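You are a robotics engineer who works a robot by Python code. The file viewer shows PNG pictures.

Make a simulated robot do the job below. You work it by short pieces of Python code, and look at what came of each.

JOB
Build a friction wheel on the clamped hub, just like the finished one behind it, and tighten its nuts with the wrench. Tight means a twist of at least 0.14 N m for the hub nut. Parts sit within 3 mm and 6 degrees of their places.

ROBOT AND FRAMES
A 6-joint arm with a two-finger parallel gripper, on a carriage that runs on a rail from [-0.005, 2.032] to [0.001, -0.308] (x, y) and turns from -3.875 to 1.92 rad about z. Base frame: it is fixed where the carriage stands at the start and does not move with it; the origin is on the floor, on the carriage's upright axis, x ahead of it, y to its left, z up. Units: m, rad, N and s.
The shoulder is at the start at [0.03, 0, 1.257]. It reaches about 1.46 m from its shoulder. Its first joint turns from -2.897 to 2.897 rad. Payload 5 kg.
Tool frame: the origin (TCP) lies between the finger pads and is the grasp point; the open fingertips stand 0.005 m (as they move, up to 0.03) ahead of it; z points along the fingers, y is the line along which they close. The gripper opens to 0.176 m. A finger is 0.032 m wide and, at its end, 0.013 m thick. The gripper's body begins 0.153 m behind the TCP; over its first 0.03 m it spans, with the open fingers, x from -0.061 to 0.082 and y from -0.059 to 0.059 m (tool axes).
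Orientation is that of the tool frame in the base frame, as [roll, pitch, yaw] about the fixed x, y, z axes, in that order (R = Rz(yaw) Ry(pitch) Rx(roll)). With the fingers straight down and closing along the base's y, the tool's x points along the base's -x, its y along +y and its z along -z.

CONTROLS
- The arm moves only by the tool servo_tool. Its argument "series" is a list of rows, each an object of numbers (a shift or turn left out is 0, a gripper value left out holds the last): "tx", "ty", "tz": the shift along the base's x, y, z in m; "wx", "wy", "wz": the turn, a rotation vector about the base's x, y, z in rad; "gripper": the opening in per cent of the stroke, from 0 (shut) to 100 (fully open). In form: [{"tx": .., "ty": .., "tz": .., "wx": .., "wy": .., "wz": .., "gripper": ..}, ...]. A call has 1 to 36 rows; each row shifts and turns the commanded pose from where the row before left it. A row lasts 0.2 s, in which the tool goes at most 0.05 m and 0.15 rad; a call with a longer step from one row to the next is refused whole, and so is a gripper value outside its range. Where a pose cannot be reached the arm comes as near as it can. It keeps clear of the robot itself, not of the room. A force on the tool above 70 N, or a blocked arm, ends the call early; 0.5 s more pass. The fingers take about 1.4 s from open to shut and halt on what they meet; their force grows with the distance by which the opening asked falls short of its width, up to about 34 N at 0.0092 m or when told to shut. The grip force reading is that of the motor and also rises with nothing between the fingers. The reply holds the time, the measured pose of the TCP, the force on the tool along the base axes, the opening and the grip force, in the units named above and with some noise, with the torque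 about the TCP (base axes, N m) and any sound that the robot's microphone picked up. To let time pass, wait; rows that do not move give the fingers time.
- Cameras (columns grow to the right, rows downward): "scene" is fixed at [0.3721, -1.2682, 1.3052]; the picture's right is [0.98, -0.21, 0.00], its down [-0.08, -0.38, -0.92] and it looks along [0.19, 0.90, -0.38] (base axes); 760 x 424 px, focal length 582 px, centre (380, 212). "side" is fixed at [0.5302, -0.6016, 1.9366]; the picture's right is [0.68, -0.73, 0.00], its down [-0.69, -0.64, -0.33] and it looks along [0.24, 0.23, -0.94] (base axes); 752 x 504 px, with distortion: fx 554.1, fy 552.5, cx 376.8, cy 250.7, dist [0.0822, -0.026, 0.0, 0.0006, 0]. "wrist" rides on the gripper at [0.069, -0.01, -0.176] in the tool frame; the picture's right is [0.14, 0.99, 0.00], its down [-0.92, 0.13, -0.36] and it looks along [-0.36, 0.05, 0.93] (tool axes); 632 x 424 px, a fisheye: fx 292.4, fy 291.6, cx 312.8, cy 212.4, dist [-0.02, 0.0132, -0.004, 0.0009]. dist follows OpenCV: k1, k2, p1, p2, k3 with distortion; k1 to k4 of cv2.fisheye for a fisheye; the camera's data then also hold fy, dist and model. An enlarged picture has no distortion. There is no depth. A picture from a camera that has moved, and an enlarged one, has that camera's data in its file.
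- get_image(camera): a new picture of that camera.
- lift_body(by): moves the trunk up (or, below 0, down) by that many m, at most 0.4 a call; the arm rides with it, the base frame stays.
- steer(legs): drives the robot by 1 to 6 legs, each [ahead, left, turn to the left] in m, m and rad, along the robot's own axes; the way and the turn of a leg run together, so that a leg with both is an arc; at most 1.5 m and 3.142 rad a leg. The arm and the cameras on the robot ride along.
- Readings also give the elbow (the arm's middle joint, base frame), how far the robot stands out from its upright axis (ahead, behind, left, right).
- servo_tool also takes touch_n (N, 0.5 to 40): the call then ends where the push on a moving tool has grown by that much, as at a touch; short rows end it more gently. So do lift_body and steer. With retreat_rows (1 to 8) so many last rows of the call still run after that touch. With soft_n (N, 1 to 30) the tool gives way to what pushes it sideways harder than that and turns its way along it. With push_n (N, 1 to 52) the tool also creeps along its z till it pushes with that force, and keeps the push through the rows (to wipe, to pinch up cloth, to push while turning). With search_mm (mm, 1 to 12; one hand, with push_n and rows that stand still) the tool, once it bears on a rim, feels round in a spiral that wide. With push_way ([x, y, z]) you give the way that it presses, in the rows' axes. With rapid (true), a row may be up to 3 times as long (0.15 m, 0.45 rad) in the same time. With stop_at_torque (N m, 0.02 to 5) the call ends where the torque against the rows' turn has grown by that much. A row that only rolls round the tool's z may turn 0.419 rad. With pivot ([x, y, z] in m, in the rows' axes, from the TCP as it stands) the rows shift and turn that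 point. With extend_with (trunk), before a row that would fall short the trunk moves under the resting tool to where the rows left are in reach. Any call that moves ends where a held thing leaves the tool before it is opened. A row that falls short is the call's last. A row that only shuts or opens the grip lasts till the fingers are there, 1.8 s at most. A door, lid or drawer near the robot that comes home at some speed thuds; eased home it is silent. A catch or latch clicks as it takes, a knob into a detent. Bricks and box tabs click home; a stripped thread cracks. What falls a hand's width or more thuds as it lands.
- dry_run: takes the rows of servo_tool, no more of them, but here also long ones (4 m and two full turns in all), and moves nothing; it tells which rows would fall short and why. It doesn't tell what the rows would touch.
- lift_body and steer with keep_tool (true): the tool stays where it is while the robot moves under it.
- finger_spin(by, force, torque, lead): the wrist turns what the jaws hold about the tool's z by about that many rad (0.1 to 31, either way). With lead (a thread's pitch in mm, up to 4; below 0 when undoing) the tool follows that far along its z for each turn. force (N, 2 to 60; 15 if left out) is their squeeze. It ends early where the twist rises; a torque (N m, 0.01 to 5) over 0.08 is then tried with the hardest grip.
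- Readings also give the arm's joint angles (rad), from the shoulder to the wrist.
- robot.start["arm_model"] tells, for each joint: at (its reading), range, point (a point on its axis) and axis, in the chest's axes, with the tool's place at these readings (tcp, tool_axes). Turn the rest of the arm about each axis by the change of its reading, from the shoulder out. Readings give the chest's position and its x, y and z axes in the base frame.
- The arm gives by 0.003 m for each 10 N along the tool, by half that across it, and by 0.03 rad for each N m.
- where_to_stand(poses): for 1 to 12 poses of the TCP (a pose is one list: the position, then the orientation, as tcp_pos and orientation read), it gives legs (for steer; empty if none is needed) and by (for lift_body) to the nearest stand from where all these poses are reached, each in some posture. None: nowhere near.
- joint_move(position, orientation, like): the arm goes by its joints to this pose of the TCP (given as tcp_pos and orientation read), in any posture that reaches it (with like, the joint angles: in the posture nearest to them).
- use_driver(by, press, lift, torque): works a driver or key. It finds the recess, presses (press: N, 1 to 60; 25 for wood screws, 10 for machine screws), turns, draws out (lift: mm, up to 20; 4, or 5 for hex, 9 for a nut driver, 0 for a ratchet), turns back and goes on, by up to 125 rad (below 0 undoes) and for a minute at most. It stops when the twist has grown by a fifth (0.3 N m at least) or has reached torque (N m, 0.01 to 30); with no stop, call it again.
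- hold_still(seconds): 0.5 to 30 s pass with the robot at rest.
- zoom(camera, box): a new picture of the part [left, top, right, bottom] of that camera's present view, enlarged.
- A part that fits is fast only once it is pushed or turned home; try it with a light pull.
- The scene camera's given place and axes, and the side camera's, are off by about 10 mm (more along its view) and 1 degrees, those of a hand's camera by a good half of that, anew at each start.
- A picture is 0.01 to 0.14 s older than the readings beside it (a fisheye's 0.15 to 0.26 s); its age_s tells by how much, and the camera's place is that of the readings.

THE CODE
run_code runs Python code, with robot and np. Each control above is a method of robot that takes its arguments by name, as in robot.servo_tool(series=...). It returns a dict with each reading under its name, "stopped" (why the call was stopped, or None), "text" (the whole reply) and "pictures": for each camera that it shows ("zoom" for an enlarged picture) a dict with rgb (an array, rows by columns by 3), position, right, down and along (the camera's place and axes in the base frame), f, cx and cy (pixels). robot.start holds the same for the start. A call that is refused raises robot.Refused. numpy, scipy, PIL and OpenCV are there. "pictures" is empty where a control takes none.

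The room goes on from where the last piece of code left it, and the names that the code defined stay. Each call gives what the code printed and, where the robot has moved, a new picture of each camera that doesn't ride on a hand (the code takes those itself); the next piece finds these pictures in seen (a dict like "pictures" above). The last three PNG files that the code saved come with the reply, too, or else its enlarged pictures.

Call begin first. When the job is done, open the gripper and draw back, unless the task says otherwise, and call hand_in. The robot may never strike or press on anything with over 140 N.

Request:
begin()

```text
The code runs in /workdir/runs/start0.
t: 0.0
tcp_pos: [0.2329, -0.6226, 1.1428]
orientation: [3.141, -0.002, -3.141]
ft_force: [-0.1, 0.5, 0.1]
ft_torque: [0.04, 0.01, 0.02]
opening: 0.176
gripper_force: 0.0
joint angles: [1.257, 0.461, 0.0, 2.016, 0.0, 0.665, -1.257]
elbow: [0.131, -0.3127, 1.8183]
trunk travel left (down, up): [-0.224, 0.126]
robot x, y, heading: [-0.0008, 0.0029, 0.002]
stands out: [0.294, 0.247, 2.262, 0.743]
chest position: [0.0, 0.0001, 1.2571]
chest axes: [[1.0, 0.0, 0.0], [0.0, 1.0, 0.0], [0.0, 0.0, 1.0]]
at 0 s; pictures: scene, side
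```

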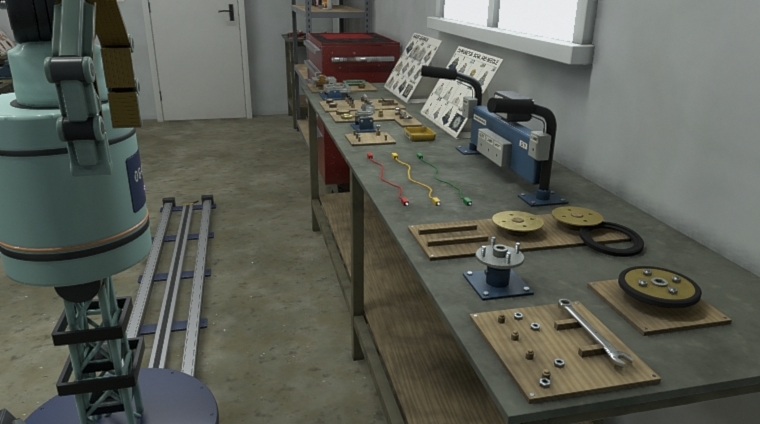

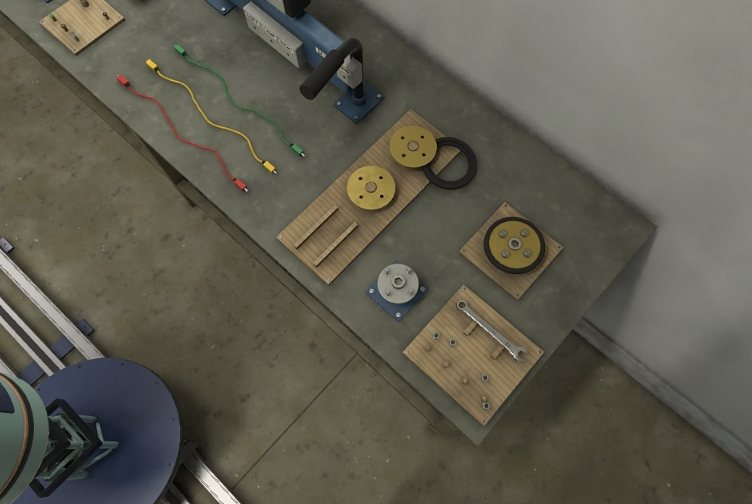

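```python
from PIL import Image
print({k:v for k,v in robot.start.items() if k not in('pictures',)})
def save(p,name): Image.fromarray(p['rgb']).save(name)
a=robot.zoom(camera='side',box=[350,250,560,430]); save(a['pictures']['zoom'],'z1.png')
a=robot.zoom(camera='side',box=[450,195,580,305]); save(a['pictures']['zoom'],'z2.png')
a=robot.zoom(camera='side',box=[270,100,500,290]); save(a['pictures']['zoom'],'z3.png')
print({k:v for k,v in a['pictures']['zoom'].items() if k!='rgb'}, a['pictures']['zoom']['rgb'].shape)
```

```text
{'stopped': None, 'text': 't: 0.0\ntcp_pos: [0.2329, -0.6226, 1.1428]\norientation: [3.141, -0.002, -3.141]\nft_force: [-0.1, 0.5, 0.1]\nft_torque: [0.04, 0.01, 0.02]\nopening: 0.176\ngripper_force: 0.0\njoint angles: [1.257, 0.461, 0.0, 2.016, 0.0, 0.665, -1.257]\nelbow: [0.131, -0.3127, 1.8183]\ntrunk travel left (down, up): [-0.224, 0.126]\nrobot x, y, heading: [-0.0008, 0.0029, 0.002]\nstands out: [0.294, 0.247, 2.262, 0.743]\nchest position: [0.0, 0.0001, 1.2571]\nchest axes: [[1.0, 0.0, 0.0], [0.0, 1.0, 0.0], [0.0, 0.0, 1.0]]', 't': 0.0, 'tcp_pos': [0.2329, -0.6226, 1.1428], 'orientation': [3.141, -0.002, -3.141], 'ft_force': [-0.1, 0.5, 0.1], 'ft_torque': [0.04, 0.01, 0.02], 'opening': 0.176, 'gripper_force': 0.0, 'joint angles': [1.257, 0.461, 0.0, 2.016, 0.0, 0.665, -1.257], 'elbow': [0.131, -0.3127, 1.8183], 'trunk travel left (down, up)': [-0.224, 0.126], 'robot x, y, heading': [-0.0008, 0.0029, 0.002], 'stands out': [0.294, 0.247, 2.262, 0.743], 'chest position': [0.0, 0.0001, 1.2571], 'chest axes': [[1.0, 0.0, 0.0], [0.0, 1.0, 0.0], [0.0, 0.0, 1.0]], 'arm_model': {'at': [1.25594, 0.46059, 0.0, 2.01586, -0.00017, 0.66497, -1.25576], 'range': [[-2.86234, 2.86234], [-1.46608, 2.05949], [0.0, 0.0], [0.03491, 2.56563], [-2.86234, 2.86234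], [-2.00713, 2.00713], [-3.00197, 3.00197]], 'point': [[0.03, 0.0, -0.178], [0.03, 0.0, 0.0], [0.0568, -0.0824, 0.1746], [0.1319, -0.3129, 0.5619], [0.1716, -0.4349, 0.4712], [0.2328, -0.6226, 0.2195], [0.2328, -0.6226, 0.1495]], 'axis': [[0.0, 0.0, -1.0], [0.9508, 0.3097, 0.0], [0.0, 0.0, 0.0], [0.9508, 0.3097, 0.0], [0.1911, -0.5867, -0.7869], [0.9508, 0.3098, -0.0001], [-0.0001, -0.0001, -1.0]], 'slides': [False, False, False, False, False, False, False], 'tcp': [0.2327, -0.6226, -0.1135], 'tool_axes': [[-1.0, 0.0, 0.0001], [0.0, 1.0, -0.0001], [-0.0001, -0.0001, -1.0]]}}
{'position': array([ 0.5302, -0.6016,  1.9366]), 'right': array([ 0.6836, -0.7298,  0.    ]), 'down': array([-0.6882, -0.6446, -0.333 ]), 'along': array([ 0.2431,  0.2277, -0.9429]), 'f': 1470.9, 'cx': 354.5, 'cy': 398.8, 'age_s': 0.134} (503, 752, 3)
at 0 s; pictures: z1.png, z2.png, z3.png
```

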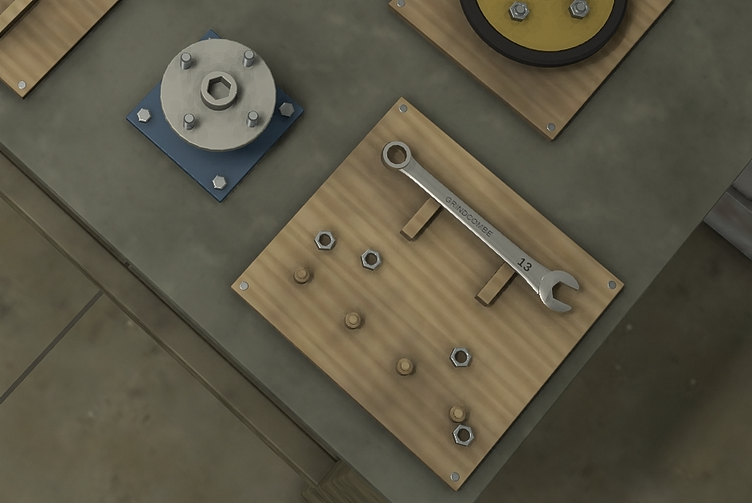

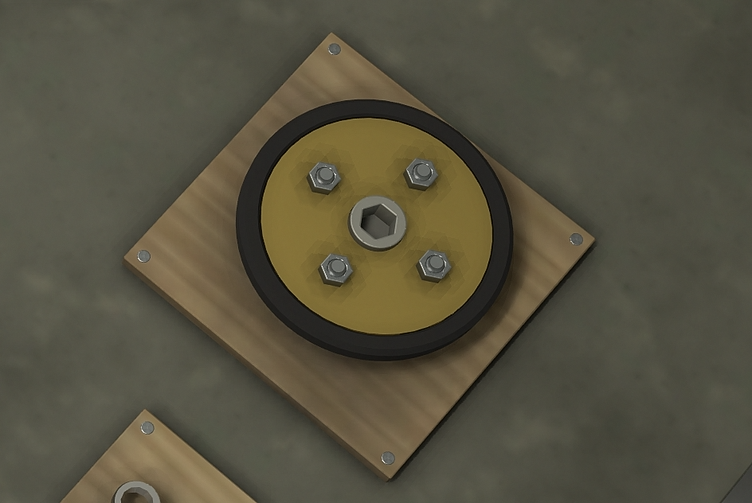

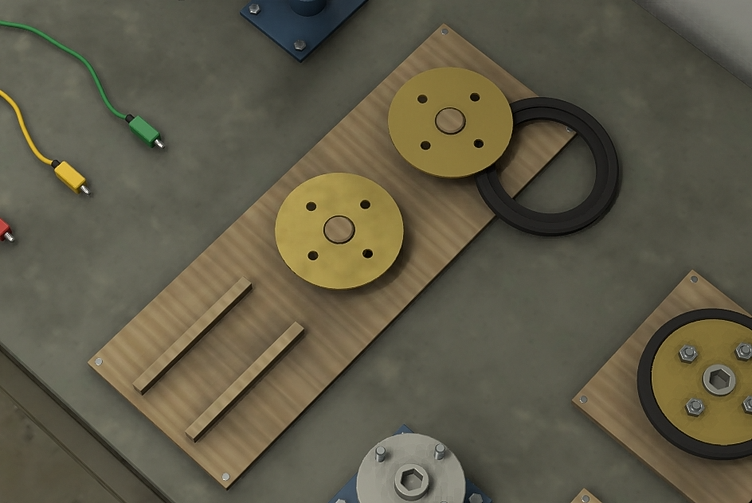

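```python
a=robot.zoom(camera='scene',box=[450,225,560,305]); save(a['pictures']['zoom'],'z1.png')
a=robot.zoom(camera='scene',box=[590,250,730,335]); save(a['pictures']['zoom'],'z2.png')
a=robot.zoom(camera='scene',box=[480,195,660,275]); save(a['pictures']['zoom'],'z3.png')
```

```text
at 0 s; pictures: z1.png, z2.png, z3.png
```

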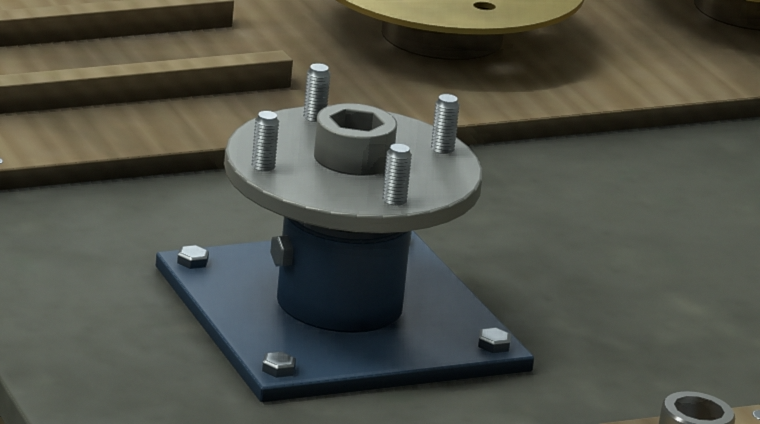

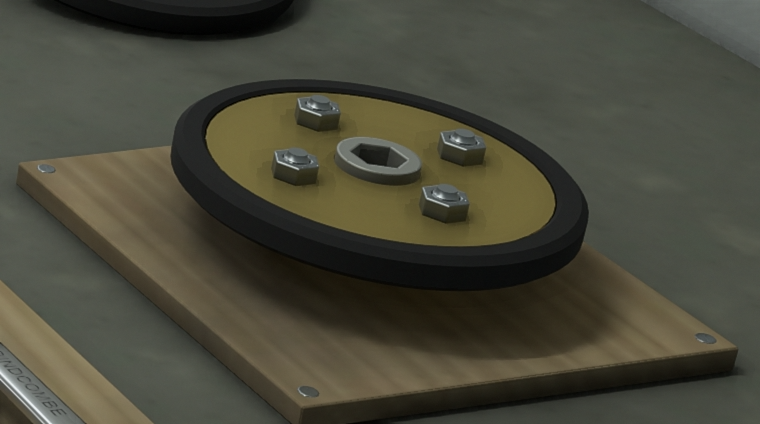

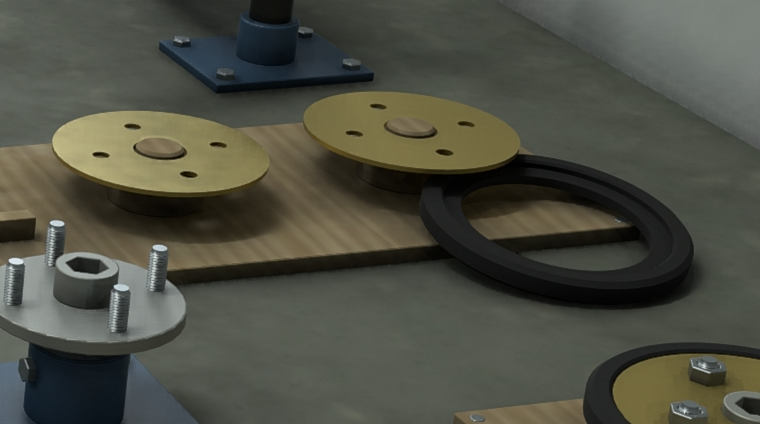

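```python
a=robot.zoom(camera='scene',box=[470,285,660,405]); save(a['pictures']['zoom'],'z1.png')
a=robot.get_image(camera='wrist'); save(a['pictures']['wrist'],'z2.png');print({k:v for k,v in a['pictures']['wrist'].items() if k!='rgb'})
for c in ['scene','side']:
    print({k:v for k,v in robot.start['pictures'][c].items() if k!='rgb'})
print(a['text'])
```

```text
{'position': array([ 0.1629, -0.6322,  1.3195]), 'right': array([-1.368e-01,  9.906e-01, -9.000e-04]), 'down': array([0.923 , 0.1278, 0.363 ]), 'along': array([ 0.3597,  0.0488, -0.9318]), 'f': 292.4, 'cx': 312.8, 'cy': 212.4, 'fy': 291.6, 'dist': array([-0.02  ,  0.0132, -0.004 ,  0.0009]), 'model': 'fisheye', 'age_s': 0.167}
{'position': array([ 0.3721, -1.2682,  1.3052]), 'right': array([ 0.9776, -0.2105,  0.    ]), 'down': array([-0.0808, -0.3754, -0.9233]), 'along': array([ 0.1944,  0.9026, -0.384 ]), 'f': 582.5, 'cx': 380.0, 'cy': 212.0, 'age_s': 0.114}
{'position': array([ 0.5302, -0.6016,  1.9366]), 'right': array([ 0.6836, -0.7298,  0.    ]), 'down': array([-0.6882, -0.6446, -0.333 ]), 'along': array([ 0.2431,  0.2277, -0.9429]), 'f': 554.1, 'cx': 376.8, 'cy': 250.7, 'fy': 552.5, 'dist': array([ 0.0822, -0.026 ,  0.    ,  0.0006,  0.    ]), 'model': 'radial', 'age_s': 0.134}
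taken
at 0 s; pictures: z1.png, z2.png
```

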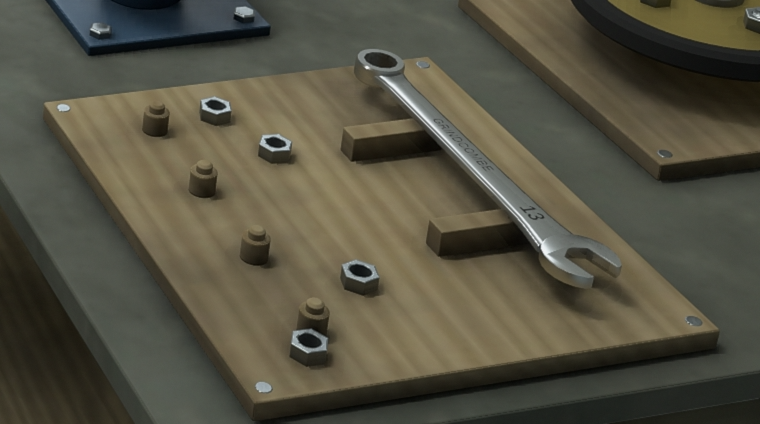

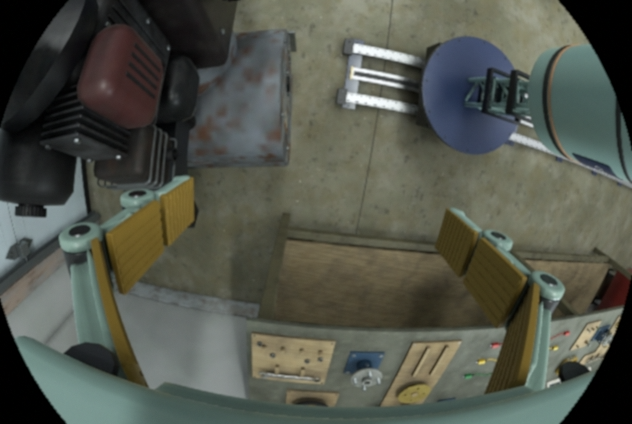

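```python
import cv2, time
from scipy.spatial.transform import Rotation as Rot
np.set_printoptions(precision=4,suppress=True,linewidth=160)
def Kof(p): return np.array([[p['f'],0,p['cx']],[0,p.get('fy',p['f']),p['cy']],[0,0,1.]])
def ray(p,u,v):
    m=p.get('model'); pt=np.array([[[u,v]]],float)
    if m=='fisheye': n=cv2.fisheye.undistortPoints(pt,Kof(p),np.array(p['dist'],float))[0,0]
    elif m=='radial': n=cv2.undistortPoints(pt,Kof(p),np.array(p['dist'],float))[0,0]
    else: n=np.array([(u-p['cx'])/p['f'],(v-p['cy'])/p.get('fy',p['f'])])
    d=n[0]*np.array(p['right'])+n[1]*np.array(p['down'])+np.array(p['along'])
    return np.array(p['position'],float),d/np.linalg.norm(d)
def proj(p,X):
    X=np.atleast_2d(X)-np.array(p['position']); C=np.c_[X@p['right'],X@p['down'],X@p['along']]
    m=p.get('model')
    if m=='fisheye': return cv2.fisheye.projectPoints(C[None],np.zeros(3),np.zeros(3),Kof(p),np.array(p['dist'],float))[0][0]
    d=np.array(p['dist'],float) if m=='radial' else np.zeros(5)
    return cv2.projectPoints(C,np.zeros(3),np.zeros(3),Kof(p),d)[0][:,0]
def tri(rays):
    A=np.zeros((3,3));b=np.zeros(3)
    for o,d in rays:
        M=np.eye(3)-np.outer(d,d);A+=M;b+=M@o
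    X=np.linalg.solve(A,b)
    return X,[float(np.linalg.norm(np.cross(X-o,d))) for o,d in rays]
def onz(p,u,v,z):
    o,d=ray(p,u,v); return o+d*(z-o[2])/d[2]
SC=robot.start['pictures']['scene'];SD=robot.start['pictures']['side']
for n,a,b in [('hub',(500.5,247.5),(398,282)),('model',(660.5,281.5),(514.5,243.5)),('pl1',(518,220),(371,187)),('pl2',(577.5,214),(413,146)),('ring',(612,238),(449,163)),('nutboard corner',(529,398),(484,424)),('wr ring',(565,302),(461.5,305)),('nut',(544.5,381),(486.5,405.5)),('table corner',(508,420),(478,444))]:
    print(n,tri([ray(SC,*a),ray(SD,*b)]))
```

```text
hub (array([ 0.7808, -0.4154,  0.856 ]), [0.00846273088192391, 0.008462730881923907])
model (array([ 1.0209, -0.5317,  0.8242]), [0.008587744807375683, 0.008587744807375864])
pl1 (array([ 0.9121, -0.2135,  0.8118]), [0.010307241270066395, 0.010307241270066273])
pl2 (array([ 1.0526, -0.2127,  0.8135]), [0.010630662412720667, 0.010630662412720537])
ring (array([ 1.0878, -0.2952,  0.7899]), [0.010160007839672764, 0.01016000783967272])
nutboard corner (array([ 0.6968, -0.7205,  0.7937]), [0.0090255762902303, 0.00902557629023001])
wr ring (array([ 0.8452, -0.5366,  0.8094]), [0.00872541472921716, 0.00872541472921723])
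nut (array([ 0.7264, -0.7017,  0.8011]), [0.008347811865997883, 0.008347811865997963])
table corner (array([ 0.6621, -0.737 ,  0.7787]), [0.009257485568102542, 0.00925748556810291])
at 0 s; pictures: none, as the robot has not moved
```

```python
S={'r':robot.start}
def upd(r):
    if 'tcp_pos' in r: S['r']=r
    return r
def pos(): return np.array(S['r']['tcp_pos'],float)
def rot(): return Rot.from_euler('xyz',S['r']['orientation'])
def Rdown(yaw=0.0): return Rot.from_euler('z',yaw)*Rot.from_matrix(np.diag([-1.,1,-1]))
def brief(r):
    print('t',r.get('t'),'p',r.get('tcp_pos'),'o',r.get('orientation'),'F',r.get('ft_force'),'T',r.get('ft_torque'),'open',r.get('opening'),'gf',r.get('gripper_force'),'stop',r.get('stopped'), r.get('sound',''))
def rows_for(dp,dw,step=0.04,wstep=0.12,g=None,nmin=1):
    n=max(nmin,int(np.ceil(max(np.linalg.norm(dp)/step,np.linalg.norm(dw)/wstep)-1e-9)))
    row=dict(tx=dp[0]/n,ty=dp[1]/n,tz=dp[2]/n,wx=dw[0]/n,wy=dw[1]/n,wz=dw[2]/n)
    row={k:float(v) for k,v in row.items()}
    if g is not None: row['gripper']=float(g)
    return [dict(row) for _ in range(n)]
def servo(rows,**kw):
    r=None
    for i in range(0,len(rows),36):
        r=upd(robot.servo_tool(series=rows[i:i+36],**kw))
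        if r['stopped']: break
    return r
def goto(p=None,R=None,g=None,step=0.04,wstep=0.12,quiet=False,**kw):
    dp=np.zeros(3) if p is None else np.array(p,float)-pos()
    dw=np.zeros(3) if R is None else (R*rot().inv()).as_rotvec()
    r=servo(rows_for(dp,dw,step,wstep,g),**kw)
    if not quiet: brief(r)
    return r
def wr(name=None):
    p=robot.get_image(camera='wrist')['pictures']['wrist']
    p['tcp']=pos();p['R']=rot()
    if name: save(p,name)
    return p
def zm(cam,box,name=None):
    p=robot.zoom(camera=cam,box=[int(round(b)) for b in box])['pictures']['zoom']
    p['tcp']=pos();p['R']=rot()
    if name: save(p,name)
    return p
r=goto([0.78,-0.41,1.10],Rdown(0))
print(r['text']); print(r.keys())
W0=wr('w.png')
```

```text
t 3.6 p [0.7789, -0.4075, 1.0991] o [-3.139, -0.006, -3.141] F [0.4, -0.1, 0.1] T [-0.02, 0.05, -0.01] open 0.176 gf 0.0 stop None 
t: 3.6
tcp_pos: [0.7789, -0.4075, 1.0991]
orientation: [-3.139, -0.006, -3.141]
ft_force: [0.4, -0.1, 0.1]
ft_torque: [-0.02, 0.05, -0.01]
opening: 0.176
gripper_force: 0.0
joint angles: [0.497, 0.738, 0.0, 1.548, -0.005, 0.859, -0.494]
elbow: [0.4421, -0.2238, 1.706]
joints allow a turn about the tool's z of: [3.491, -2.443]
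trunk travel left (down, up): [-0.224, 0.126]
robot x, y, heading: [-0.0007, 0.0029, 0.002]
stands out: [0.852, 0.247, 2.262, 0.538]
chest position: [0.0001, -0.0, 1.2571]
chest axes: [[1.0, -0.0001, -0.0001], [0.0001, 1.0, 0.0], [0.0001, 0.0, 1.0]]
dict_keys(['stopped', 'text', 't', 'tcp_pos', 'orientation', 'ft_force', 'ft_torque', 'opening', 'gripper_force', 'joint angles', 'elbow', "joints allow a turn about the tool's z of", 'trunk travel left (down, up)', 'robot x, y, heading', 'stands out', 'chest position', 'chest axes', 'pictures'])
at 4 s; pictures: scene, side, w.png
```

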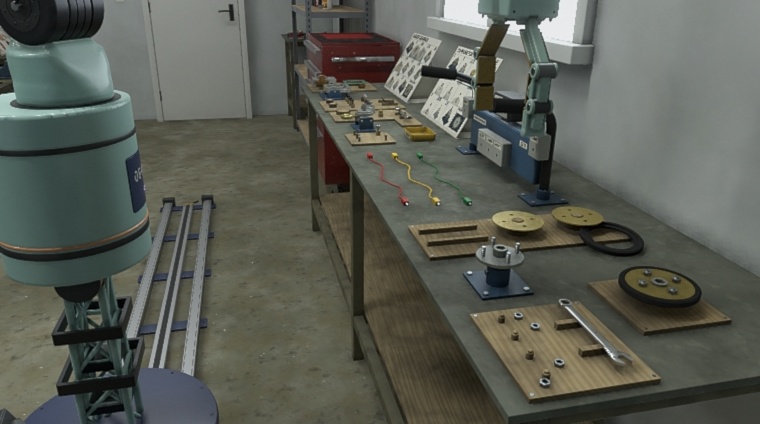

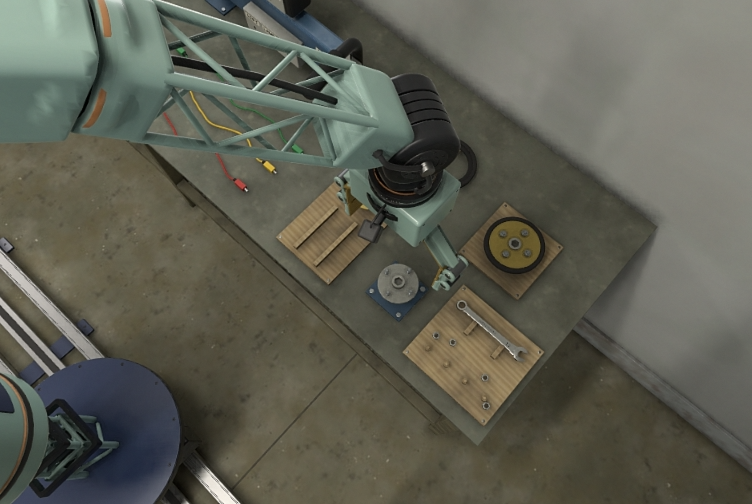

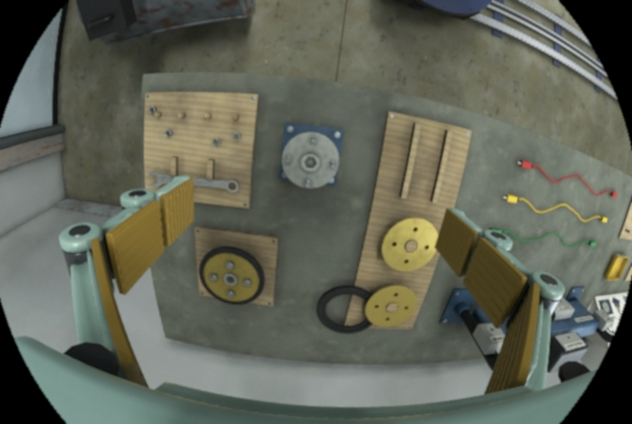

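```python
def zat(cam_p,X,half,name=None,cam='wrist'):
    # zoom round world point X ; half = half-size in m
    X=np.array(X,float); uv=proj(cam_p,X)[0]; d=np.linalg.norm(X-np.array(cam_p['position']))
    h=half/d*cam_p['f']; H,W=cam_p['rgb'].shape[:2]; w=h*W/H
    b=[max(0,uv[0]-w),max(0,uv[1]-h),min(W,uv[0]+w),min(H,uv[1]+h)]
    return zm(cam,b,name)
r=goto([0.79,-0.41,0.95],Rdown(0))
W1=wr('w.png')
Z1=zat(W1,[0.78,-0.415,0.85],0.05,'z1.png')
Z2=zat(W1,[0.74,-0.62,0.79],0.10,'z2.png')
print({k:v for k,v in Z1.items() if k!='rgb'},Z1['rgb'].shape)
print({k:v for k,v in W1.items() if k!='rgb'})
```

```text
t 4.9 p [0.7927, -0.4103, 0.9522] o [3.138, 0.006, -3.141] F [0.0, 0.7, 0.8] T [-0.06, -0.11, 0.01] open 0.176 gf 0.1 stop None 
{'position': array([ 0.7207, -0.4199,  1.1284]), 'right': array([-0.1369,  0.9906,  0.003 ]), 'down': array([0.9204, 0.126 , 0.3701]), 'along': array([ 0.3663,  0.0534, -0.929 ]), 'f': 1126.8, 'cx': 334.4, 'cy': 519.1, 'age_s': 0.171, 'tcp': array([ 0.7927, -0.4103,  0.9522]), 'R': Rotation.from_matrix(array([[-1.    , -0.0006,  0.006 ],
                            [-0.0006,  1.    ,  0.0036],
                            [-0.006 ,  0.0036, -1.    ]]))} (632, 632, 3)
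{'position': array([ 0.7207, -0.4199,  1.1284]), 'right': array([-0.1369,  0.9906,  0.003 ]), 'down': array([0.9204, 0.126 , 0.3701]), 'along': array([ 0.3663,  0.0534, -0.929 ]), 'f': 292.4, 'cx': 312.8, 'cy': 212.4, 'fy': 291.6, 'dist': array([-0.02  ,  0.0132, -0.004 ,  0.0009]), 'model': 'fisheye', 'age_s': 0.171, 'tcp': array([ 0.7927, -0.4103,  0.9522]), 'R': Rotation.from_matrix(array([[-1.    , -0.0006,  0.006 ],
                            [-0.0006,  1.    ,  0.0036],
                            [-0.006 ,  0.0036, -1.    ]]))}
at 5 s; pictures: scene, side, w.png, z1.png, z2.png
```

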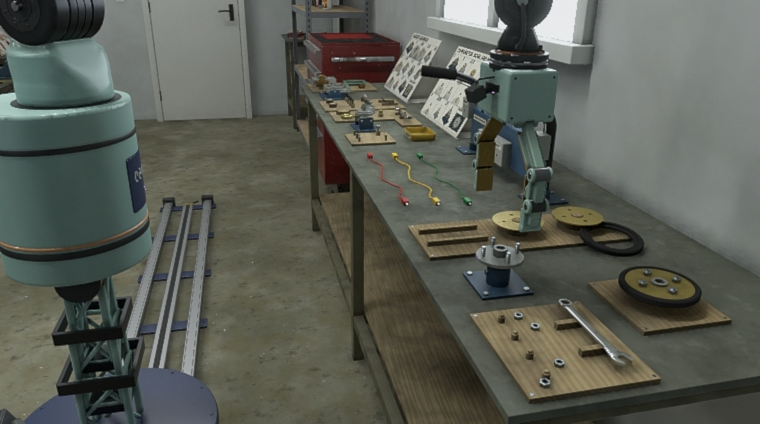

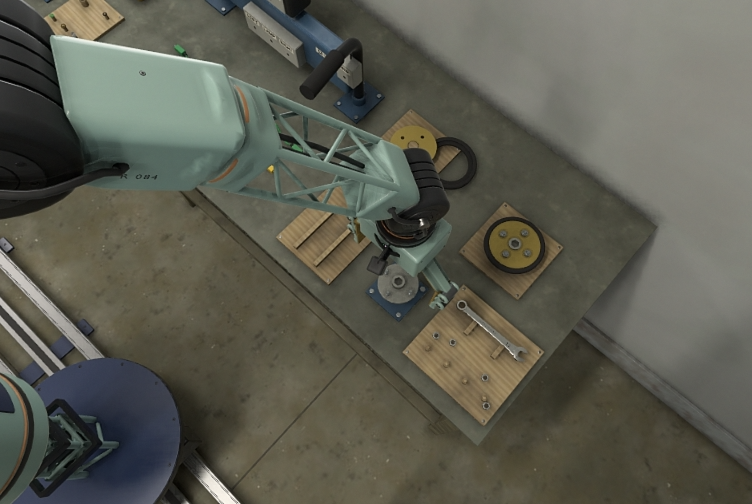

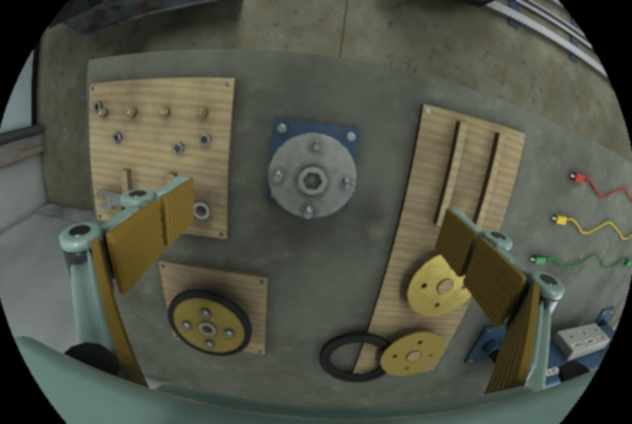

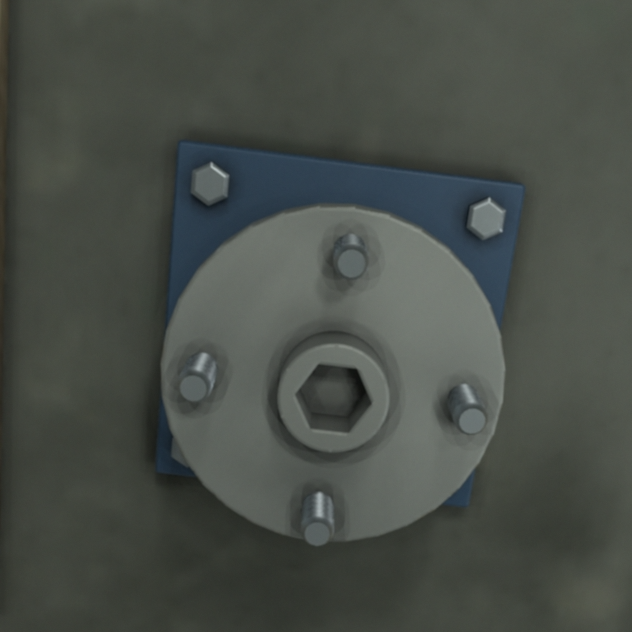

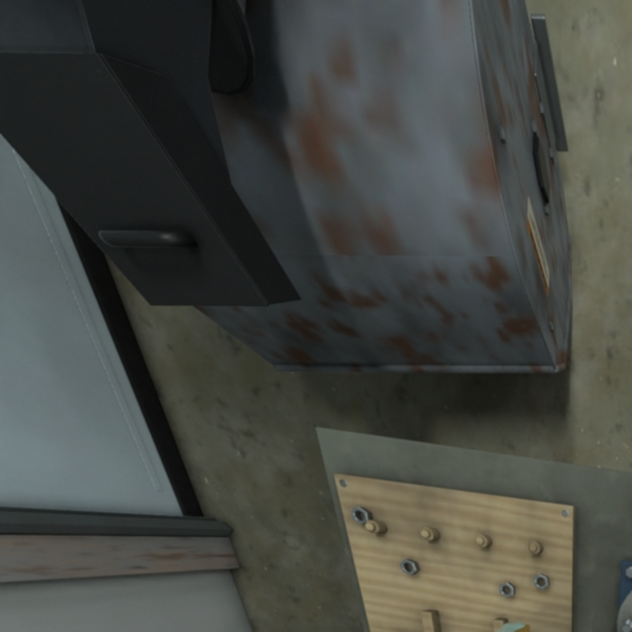

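```python
for i in range(4):
    r=upd(robot.hold_still(seconds=0.5)); brief(r)
for i in range(3):
    r=servo([{}]); brief(r)
r=servo([{'tx':0.01}]); brief(r)
r=upd(robot.hold_still(seconds=0.5)); brief(r)
r=servo([{'tx':-0.01}]); brief(r)
r=upd(robot.hold_still(seconds=0.5)); brief(r)
print(r['text'])
```

```text
t 5.4 p [0.7917, -0.4095, 0.9514] o [3.141, 0.009, -3.141] F [-0.8, 0.2, 0.2] T [0.01, 0.03, 0.02] open 0.176 gf 0.1 stop None 
t 5.9 p [0.7917, -0.4095, 0.9514] o [3.141, 0.009, -3.141] F [-0.1, -0.2, 0.6] T [0.01, -0.01, 0.0] open 0.176 gf 0.1 stop None 
t 6.4 p [0.7917, -0.4095, 0.9514] o [3.141, 0.009, -3.141] F [0.8, -0.1, 0.1] T [-0.01, -0.01, -0.01] open 0.176 gf 0.1 stop None 
t 6.9 p [0.7917, -0.4095, 0.9514] o [3.141, 0.009, -3.141] F [0.6, -0.4, 0.0] T [-0.03, 0.0, 0.01] open 0.176 gf 0.1 stop None 
t 7.2 p [0.7917, -0.4095, 0.9515] o [3.141, 0.009, -3.141] F [0.9, 0.1, 0.5] T [0.02, 0.01, 0.0] open 0.176 gf 0.0 stop None 
t 7.5 p [0.7917, -0.4095, 0.9515] o [3.141, 0.009, -3.141] F [0.1, 0.6, -0.4] T [0.02, -0.03, -0.03] open 0.176 gf 0.0 stop None 
t 7.8 p [0.7917, -0.4095, 0.9514] o [3.141, 0.009, -3.141] F [-1.1, 0.2, 0.7] T [0.01, -0.02, 0.02] open 0.176 gf 0.0 stop None 
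t 8.5 p [0.8015, -0.4105, 0.9516] o [3.139, 0.008, -3.141] F [-0.1, 0.7, 0.2] T [0.01, -0.04, -0.02] open 0.176 gf 0.1 stop None 
t 9.0 p [0.8014, -0.4105, 0.9513] o [3.141, 0.009, -3.141] F [0.3, -0.2, 0.4] T [0.04, 0.02, -0.01] open 0.176 gf 0.0 stop None 
t 9.6 p [0.7918, -0.4115, 0.9524] o [3.14, 0.016, -3.141] F [0.5, -0.1, -0.5] T [-0.01, -0.04, 0.0] open 0.176 gf 0.1 stop None 
t 10.1 p [0.7918, -0.4112, 0.952] o [3.139, 0.009, 3.141] F [0.1, -0.3, 0.1] T [0.01, -0.03, 0.01] open 0.176 gf 0.1 stop None 
t: 10.1
tcp_pos: [0.7918, -0.4112, 0.952]
orientation: [3.139, 0.009, 3.141]
ft_force: [0.1, -0.3, 0.1]
mean force: [-0.1, -0.14, 0.12]
ft_torque: [0.01, -0.03, 0.01]
opening: 0.176
gripper_force: 0.1
joint angles: [0.497, 0.899, 0.0, 1.574, 0.012, 0.658, -0.506]
elbow: [0.5003, -0.2562, 1.6239]
trunk travel left (down, up): [-0.224, 0.126]
robot x, y, heading: [-0.0008, 0.0029, 0.002]
stands out: [0.86, 0.247, 2.262, 0.538]
chest position: [0.0, 0.0001, 1.2571]
chest axes: [[1.0, 0.0, 0.0], [0.0, 1.0, 0.0], [0.0, 0.0, 1.0]]
at 10 s; pictures: scene, side
```

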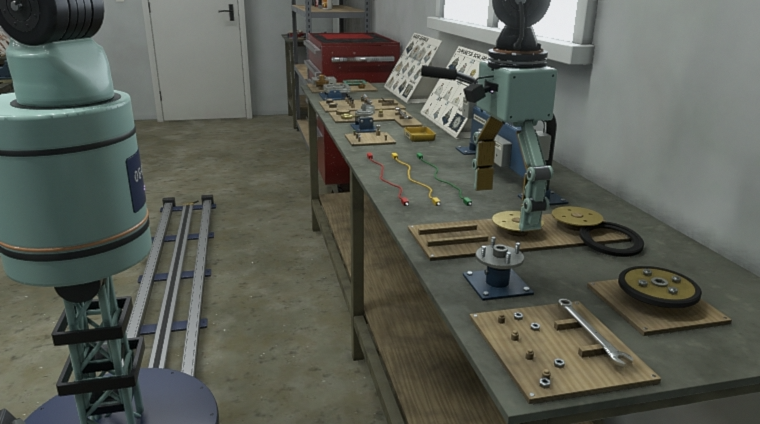

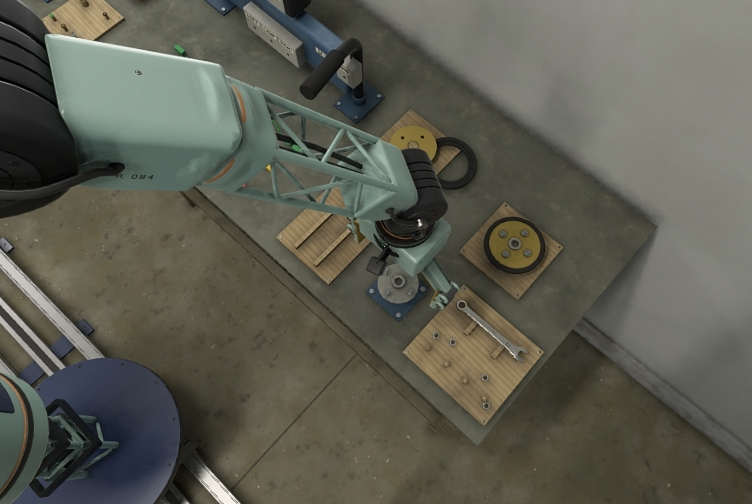

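```python
def settle(t=0.5): return upd(robot.hold_still(seconds=t))
def go(p=None,R=None,g=None,tol=0.0006,wtol=0.006,it=3,step=0.04,wstep=0.12,quiet=False,**kw):
    p=pos() if p is None else np.array(p,float); R=rot() if R is None else R
    r=goto(p,R,g,step,wstep,quiet=True,**kw)
    if r['stopped']: brief(r); return r
    r=settle()
    for i in range(it):
        if np.linalg.norm(p-pos())<tol and (R*rot().inv()).magnitude()<wtol: break
        r=goto(p,R,None,quiet=True,**kw)
        if r['stopped']: brief(r); return r
        r=settle()
    if not quiet: brief(r)
    return r
def zat(cam_p,X,half,name=None,cam='wrist'):
    X=np.array(X,float)-np.array(cam_p['position'])
    C=np.array([X@cam_p['right'],X@cam_p['down'],X@cam_p['along']])
    uv=proj(cam_p,X+np.array(cam_p['position']))[0]
    h=half/np.linalg.norm(C)*cam_p['f']; H,W=cam_p['rgb'].shape[:2]; w=h if cam=='wrist' else h*W/H
    b=[max(0,uv[0]-w),max(0,uv[1]-h),min(W,uv[0]+w),min(H,uv[1]+h)]
    return zm(cam,b,name)
def montage(ims,name,cols=3,size=420):
    ims=[cv2.resize(i,(size,int(size*i.shape[0]/i.shape[1])),interpolation=cv2.INTER_AREA) for i in ims]
    h=max(i.shape[0] for i in ims); rows=(len(ims)+cols-1)//cols
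    M=np.zeros((rows*h,cols*size,3),np.uint8)
    for k,i in enumerate(ims): M[(k//cols)*h:(k//cols)*h+i.shape[0],(k%cols)*size:(k%cols+1)*size]=i
    Image.fromarray(M).save(name)
HUB=np.array([0.78,-0.415,0.85])
CAL=[]
def calview():
    w=wr(); z=zat(w,HUB,0.055); CAL.append(z)
for p,yaw in [([0.78,-0.415,0.92],0),([0.85,-0.415,0.93],0),([0.72,-0.40,0.95],0),([0.78,-0.415,0.92],1.57),([0.78,-0.415,0.92],2.3),([0.78,-0.415,1.0],0.8),([0.78,-0.415,0.92],-0.7),([0.78,-0.415,0.92],-1.57),([0.78,-0.415,0.92],-2.4),([0.78,-0.415,0.92],-3.1)]:
    go(p,Rdown(yaw),it=0); calview()
montage([c['rgb'] for c in CAL],'m.png',cols=4,size=380)
```

```text
t 11.4 p [0.7784, -0.418, 0.9188] o [-3.141, -0.001, -3.141] F [-1.1, -0.1, -0.8] T [0.0, 0.01, 0.03] open 0.176 gf 0.0 stop None 
t 12.8 p [0.8505, -0.4132, 0.9299] o [-3.141, -0.002, -3.141] F [-0.5, -0.5, 0.4] T [0.02, -0.02, 0.0] open 0.176 gf 0.1 stop None 
t 14.5 p [0.7192, -0.4004, 0.9487] o [-3.14, 0.003, 3.141] F [-0.8, 0.7, 0.2] T [0.01, 0.02, 0.03] open 0.176 gf 0.0 stop None 
t 18.2 p [0.7821, -0.413, 0.9221] o [3.133, 0.003, -1.575] F [-0.2, -0.2, -0.2] T [-0.03, 0.0, -0.02] open 0.176 gf 0.0 stop None 
t 20.5 p [0.7789, -0.4154, 0.9203] o [-3.136, -0.005, -0.842] F [-0.6, -0.8, -0.2] T [0.04, 0.01, -0.01] open 0.176 gf 0.0 stop None 
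t 24.0 p [0.7793, -0.4166, 1.0003] o [-3.139, 0.003, -2.337] F [-0.1, 0.1, 0.4] T [0.0, 0.0, 0.0] open 0.176 gf 0.1 stop None 
t 27.5 p [0.782, -0.4152, 0.9189] o [3.139, -0.007, 2.443] F [0.8, 0.4, -0.8] T [-0.02, 0.05, -0.01] open 0.176 gf 0.1 stop None 
t 29.9 p [0.779, -0.4141, 0.9194] o [-3.139, 0.003, 1.575] F [0.0, -0.2, 0.6] T [-0.01, 0.02, 0.0] open 0.176 gf 0.2 stop None 
t 32.2 p [0.7804, -0.4156, 0.9202] o [-3.141, 0.003, 0.738] F [-0.4, 0.3, 0.1] T [0.0, -0.04, 0.01] open 0.176 gf 0.0 stop None 
t 34.3 p [0.7797, -0.4137, 0.9201] o [3.141, 0.0, 0.037] F [-0.1, -0.4, 0.1] T [0.01, 0.0, -0.03] open 0.176 gf 0.1 stop None
at 34 s; pictures: scene, side, m.png
```

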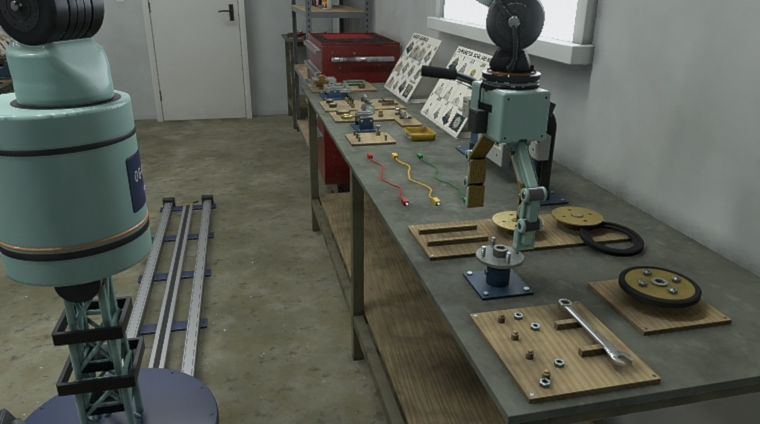

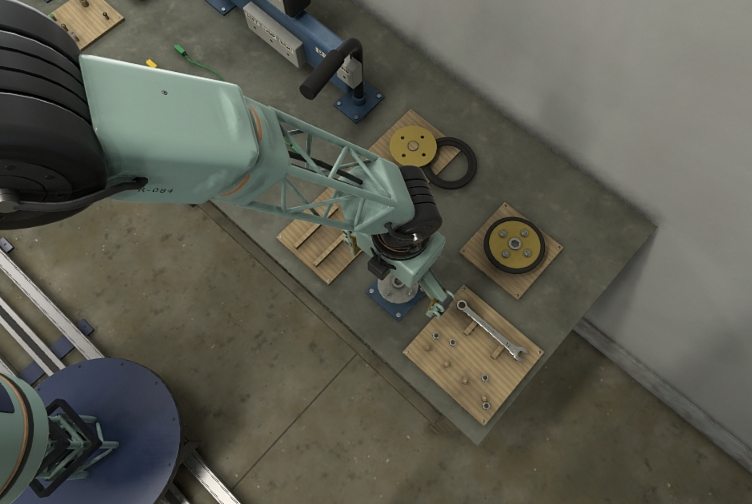

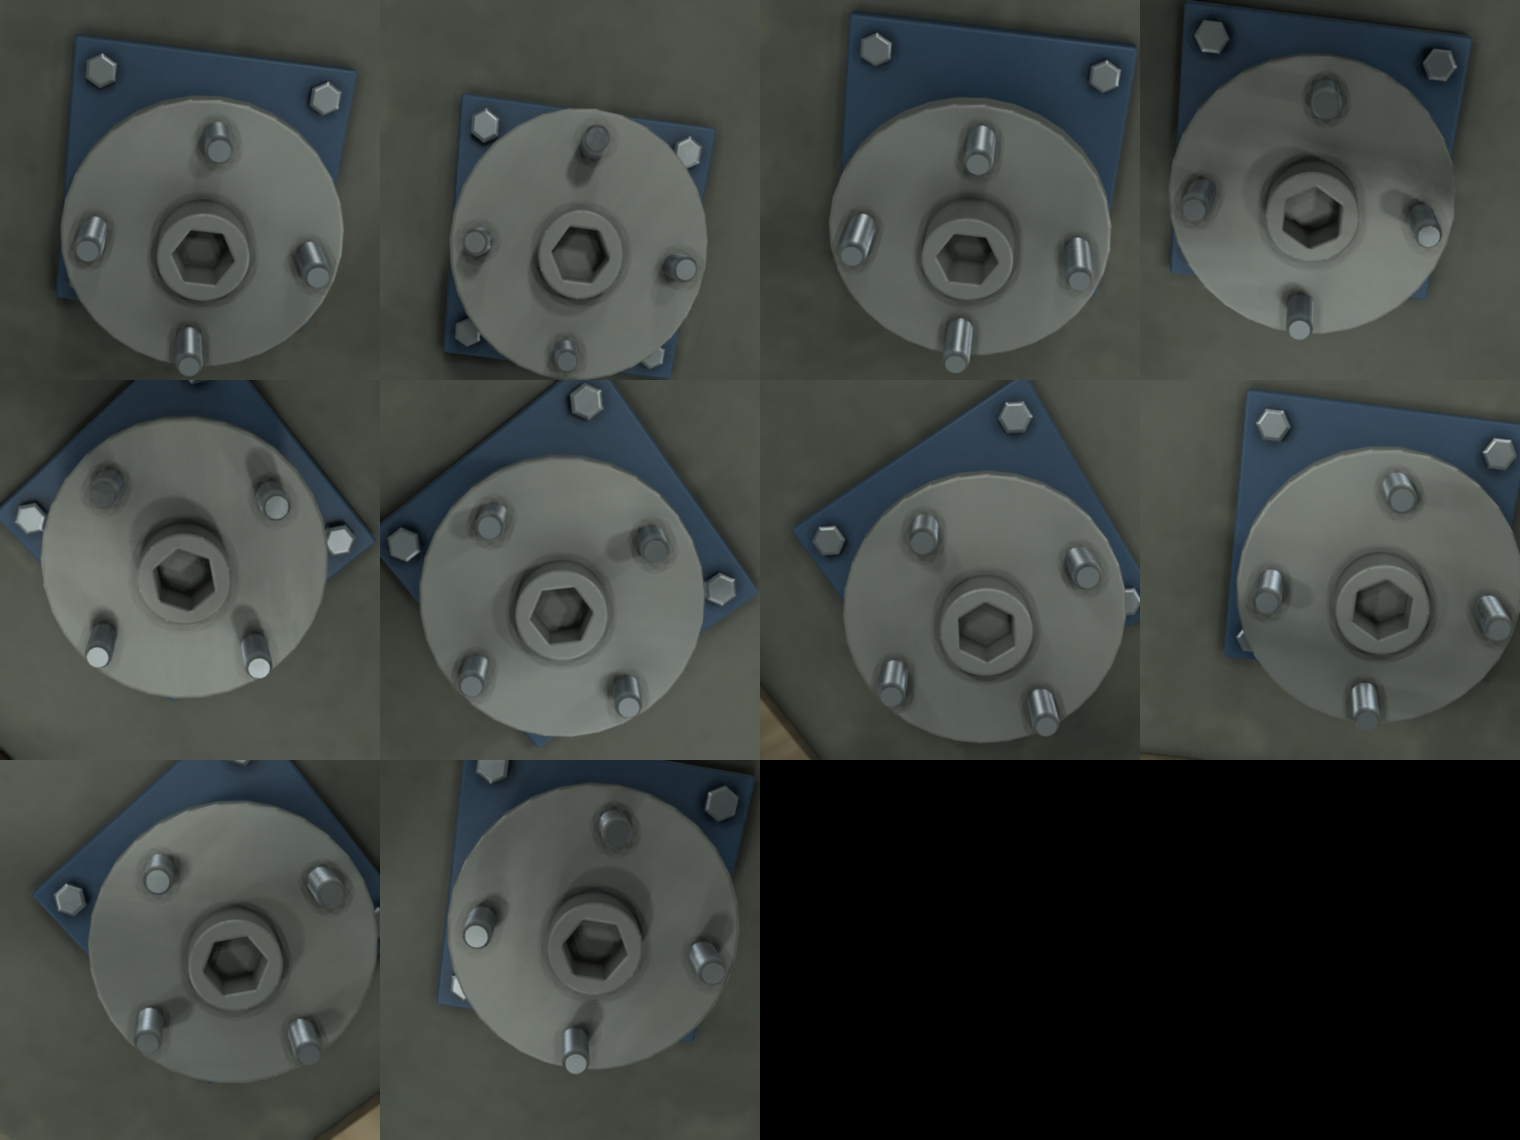

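```python
from scipy.optimize import least_squares
obs=[
dict(B=(203,257),Sxm=(219,150),Syp=(317,276),Sxp=(189,365),Sym=(88,249),K1=(101,70),K2=(325,99)),
dict(B=(580,254),Sxm=(596,139),Syp=(685,269),Sxp=(566,355),Sym=(476,242),K1=(484,126),K2=(688,153)),
dict(B=(967,267),Sxm=(978,163),Syp=(1079,278),Sxp=(955,362),Sym=(852,253),K1=(876,49),K2=(1105,76)),
dict(B=(1312,217),Sym=(1326,99),Sxm=(1429,234),Syp=(1299,328),Sxp=(1194,207),K4=(1211,37),K1=(1440,65)),
dict(B=(184,579),Sym=(276,505),Sxm=(259,667),Syp=(97,656),Sxp=(104,487),K1=(340,540),K3=(30,518)),
dict(B=(561,614),Sxm=(655,548),Syp=(628,705),Sxp=(471,683),Sym=(489,525),K1=(587,402),K2=(721,589),K4=(404,544)),
dict(B=(986,632),Sxm=(923,541),Syp=(1087,574),Sxp=(1046,725),Sym=(891,690),K1=(829,541),K2=(1015,417)),
dict(B=(1383,609),Syp=(1402,499),Sxp=(1498,626),Sym=(1365,717),Sxm=(1267,599),K2=(1273,425),K3=(1499,454)),
dict(B=(235,964),Syp=(158,880),Sxp=(330,893),Sym=(308,1052),Sxm=(147,1040),K2=(69,899)),
dict(B=(594,949),Sxp=(618,831),Sym=(712,970),Sxm=(576,1063),Syp=(476,935),K4=(721,803))]
OB=[]
for k,o in enumerate(obs):
    for n,(u,v) in o.items(): OB.append((k,n,(u-380*(k%4))*632/380,(v-380*(k//4))*632/380))
names=sorted({o[1] for o in OB})
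def corr(p,c):
    # c: translation (cam axes) and rotvec (cam axes)
    A=np.c_[p['right'],p['down'],p['along']]; U,_,Vt=np.linalg.svd(A); A=U@Vt
    q=dict(p); q['position']=np.array(p['position'])+A@c[:3]
    A2=A@Rot.from_rotvec(c[3:6]).as_matrix(); q['right'],q['down'],q['along']=A2.T
    return q
X0=np.array([tri([ray(CAL[k],u,v) for k,n,u,v in OB if n==nn])[0] for nn in names])
def res(x):
    c=x[:6];X=x[6:].reshape(-1,3);cs=[corr(p,c) for p in CAL]
    return np.concatenate([proj(cs[k],X[names.index(n)])[0]-[u,v] for k,n,u,v in OB]+[c[:3]/0.006*1,c[3:]/0.01*1])
s=least_squares(res,np.r_[np.zeros(6),X0.ravel()],x_scale=0.001)
print(s.x[:6]); print(np.sqrt(np.mean(s.fun**2)))
cov=np.linalg.inv(s.jac.T@s.jac)*np.mean(s.fun**2); print(np.sqrt(np.diag(cov))[:9])
for n,X in zip(names,s.x[6:].reshape(-1,3)): print(n,X)
rr=s.fun[:-6].reshape(-1,2)
for k in range(10): print(k,rr[[i for i,o in enumerate(OB) if o[0]==k]].mean(0), CAL[k]['f'])
CC=s.x[:6].copy()
```

```text
[-0.0038 -0.0132  0.0261 -0.0051 -0.006   0.0095]
3.396213882763311
[0.0005 0.0046 0.0119 0.0025 0.0021 0.0026 0.0002 0.0002 0.0126]
B [ 0.7901 -0.415   0.8452]
K1 [ 0.7523 -0.4534  0.7796]
K2 [ 0.7515 -0.3772  0.7813]
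K3 [ 0.8276 -0.3767  0.7809]
K4 [ 0.8289 -0.4534  0.7774]
Sxm [ 0.7578 -0.4152  0.8484]
Sxp [ 0.8224 -0.4152  0.8474]
Sym [ 0.7902 -0.4475  0.847 ]
Syp [ 0.7898 -0.3829  0.8485]
0 [-0.7303  1.5636] 1405.6
1 [-3.7017 -4.0326] 1199.0
2 [-2.2307 -5.6485] 1668.0
3 [2.9185 3.7338] 1411.2
4 [ 0.7968 -1.9761] 1388.9
5 [-0.217   4.5828] 1833.7
6 [0.2859 2.2659] 1391.7
7 [1.8436 0.4653] 1405.6
8 [ 2.2719 -4.8234] 1402.8
9 [-1.3242  2.2225] 1404.2
at 34 s; pictures: none, as the robot has not moved
```

```python
def ortho(p,c,half,z,res=0.0001):
    # top view, x down, y right, round c (x,y) at height z
    n=int(round(2*half/res)); g=(np.arange(n)-(n-1)/2)*res
    YY,XX=np.meshgrid(c[1]+g,c[0]+g)
    uv=proj(p,np.c_[XX.ravel(),YY.ravel(),np.full(n*n,z)]).reshape(n,n,2).astype(np.float32)
    return cv2.remap(p['rgb'],uv[...,0],uv[...,1],cv2.INTER_CUBIC)
def res2(x):
    c=x[:6];X=x[6:].reshape(-1,3);cs=[corr(p,c) for p in CAL]
    return np.concatenate([proj(cs[k],X[names.index(n)])[0]-[u,v] for k,n,u,v in OB]+[c[:3]/0.005*10,c[3:]/0.01*10])
s=least_squares(res2,np.r_[np.zeros(6),X0.ravel()],x_scale=0.001); CC=s.x[:6].copy(); print(CC)
PT=dict(zip(names,s.x[6:].reshape(-1,3))); print(PT)
HUB=PT['B'].copy()
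P0=np.array([0.79,-0.415,0.92])
go(P0,Rdown(0))
def shift(a,b):
    A=cv2.cvtColor(a,cv2.COLOR_RGB2GRAY).astype(np.float32);B=cv2.cvtColor(b,cv2.COLOR_RGB2GRAY).astype(np.float32)
    m=40; r=cv2.matchTemplate(B,A[m:-m,m:-m],cv2.TM_CCOEFF_NORMED); j,i=np.unravel_index(r.argmax(),r.shape)
    return np.array([j-m,i-m]),r.max()
def hv():
    z=zat(wr(),HUB,0.055); return ortho(corr(z,CC),HUB,0.022,HUB[2]),z
ref,_=hv()
TST=[]
for d in [(0.02,0,0),(-0.02,0,0),(0,0.02,0),(0,-0.02,0),(0,0,0.03),(0,0,-0.02)]:
    goto(P0+d,quiet=True); go(P0,Rdown(0),it=0,quiet=True); a,z=hv(); p1=pos(); settle(1.5); b,z=hv()
    print(d,shift(ref,a)[0],shift(ref,b)[0],p1-P0,pos()-P0,S['r']['orientation'],S['r']['joint angles'])
```

```text
[-0.0038 -0.0023 -0.0003 -0.0025 -0.0061  0.0057]
{'B': array([ 0.7901, -0.415 ,  0.8733]), 'K1': array([ 0.7523, -0.4537,  0.8074]), 'K2': array([ 0.7513, -0.3773,  0.8087]), 'K3': array([ 0.8275, -0.3763,  0.8086]), 'K4': array([ 0.8293, -0.4535,  0.8045]), 'Sxm': array([ 0.7578, -0.4153,  0.8766]), 'Sxp': array([ 0.8224, -0.4151,  0.8756]), 'Sym': array([ 0.7903, -0.4475,  0.8752]), 'Syp': array([ 0.7897, -0.3829,  0.8767])}
t 43.6 p [0.7902, -0.4154, 0.9201] o [-3.141, -0.001, 3.141] F [-0.9, -0.7, 0.3] T [-0.01, -0.02, 0.03] open 0.176 gf 0.0 stop None 
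(0.02, 0, 0) [-23  -3] [-24  -4] [ 0.      0.0018 -0.0003] [ 0.0001  0.0018 -0.0003] [-3.141, 0.005, 3.14] [0.499, 0.937, 0.0, 1.573, 0.002, 0.627, -0.499]
(-0.02, 0, 0) [-22  -8] [-21  -8] [-0.0013 -0.0001  0.    ] [-0.0013  0.      0.    ] [3.141, -0.001, 3.14] [0.501, 0.937, 0.0, 1.571, 0.0, 0.634, -0.499]
(0, 0.02, 0) [-17  -5] [-17  -5] [ 0.      0.0004 -0.0006] [ 0.      0.0005 -0.0006] [-3.141, 0.001, 3.14] [0.501, 0.939, 0.0, 1.567, 0.0, 0.635, -0.499]
(0, -0.02, 0) [-19  -4] [-18  -3] [-0.0003 -0.0012  0.0003] [-0.0002 -0.0012  0.0004] [-3.136, -0.001, -3.135] [0.499, 0.937, 0.0, 1.567, -0.009, 0.635, -0.497]
(0, 0, 0.03) [-24 -13] [-26 -12] [-0.0004 -0.0005 -0.001 ] [-0.0004 -0.0005 -0.001 ] [3.139, -0.002, 3.139] [0.501, 0.939, 0.0, 1.566, 0.005, 0.637, -0.503]
(0, 0, -0.02) [-10 -11] [-12 -12] [-0.0002 -0.0004 -0.0007] [-0.0003 -0.0003 -0.0007] [3.14, 0.003, 3.139] [0.501, 0.937, 0.0, 1.573, 0.005, 0.63, -0.503]
at 63 s; pictures: scene, side, 120_zoom.png, 125_zoom.png, 128_zoom.png
```

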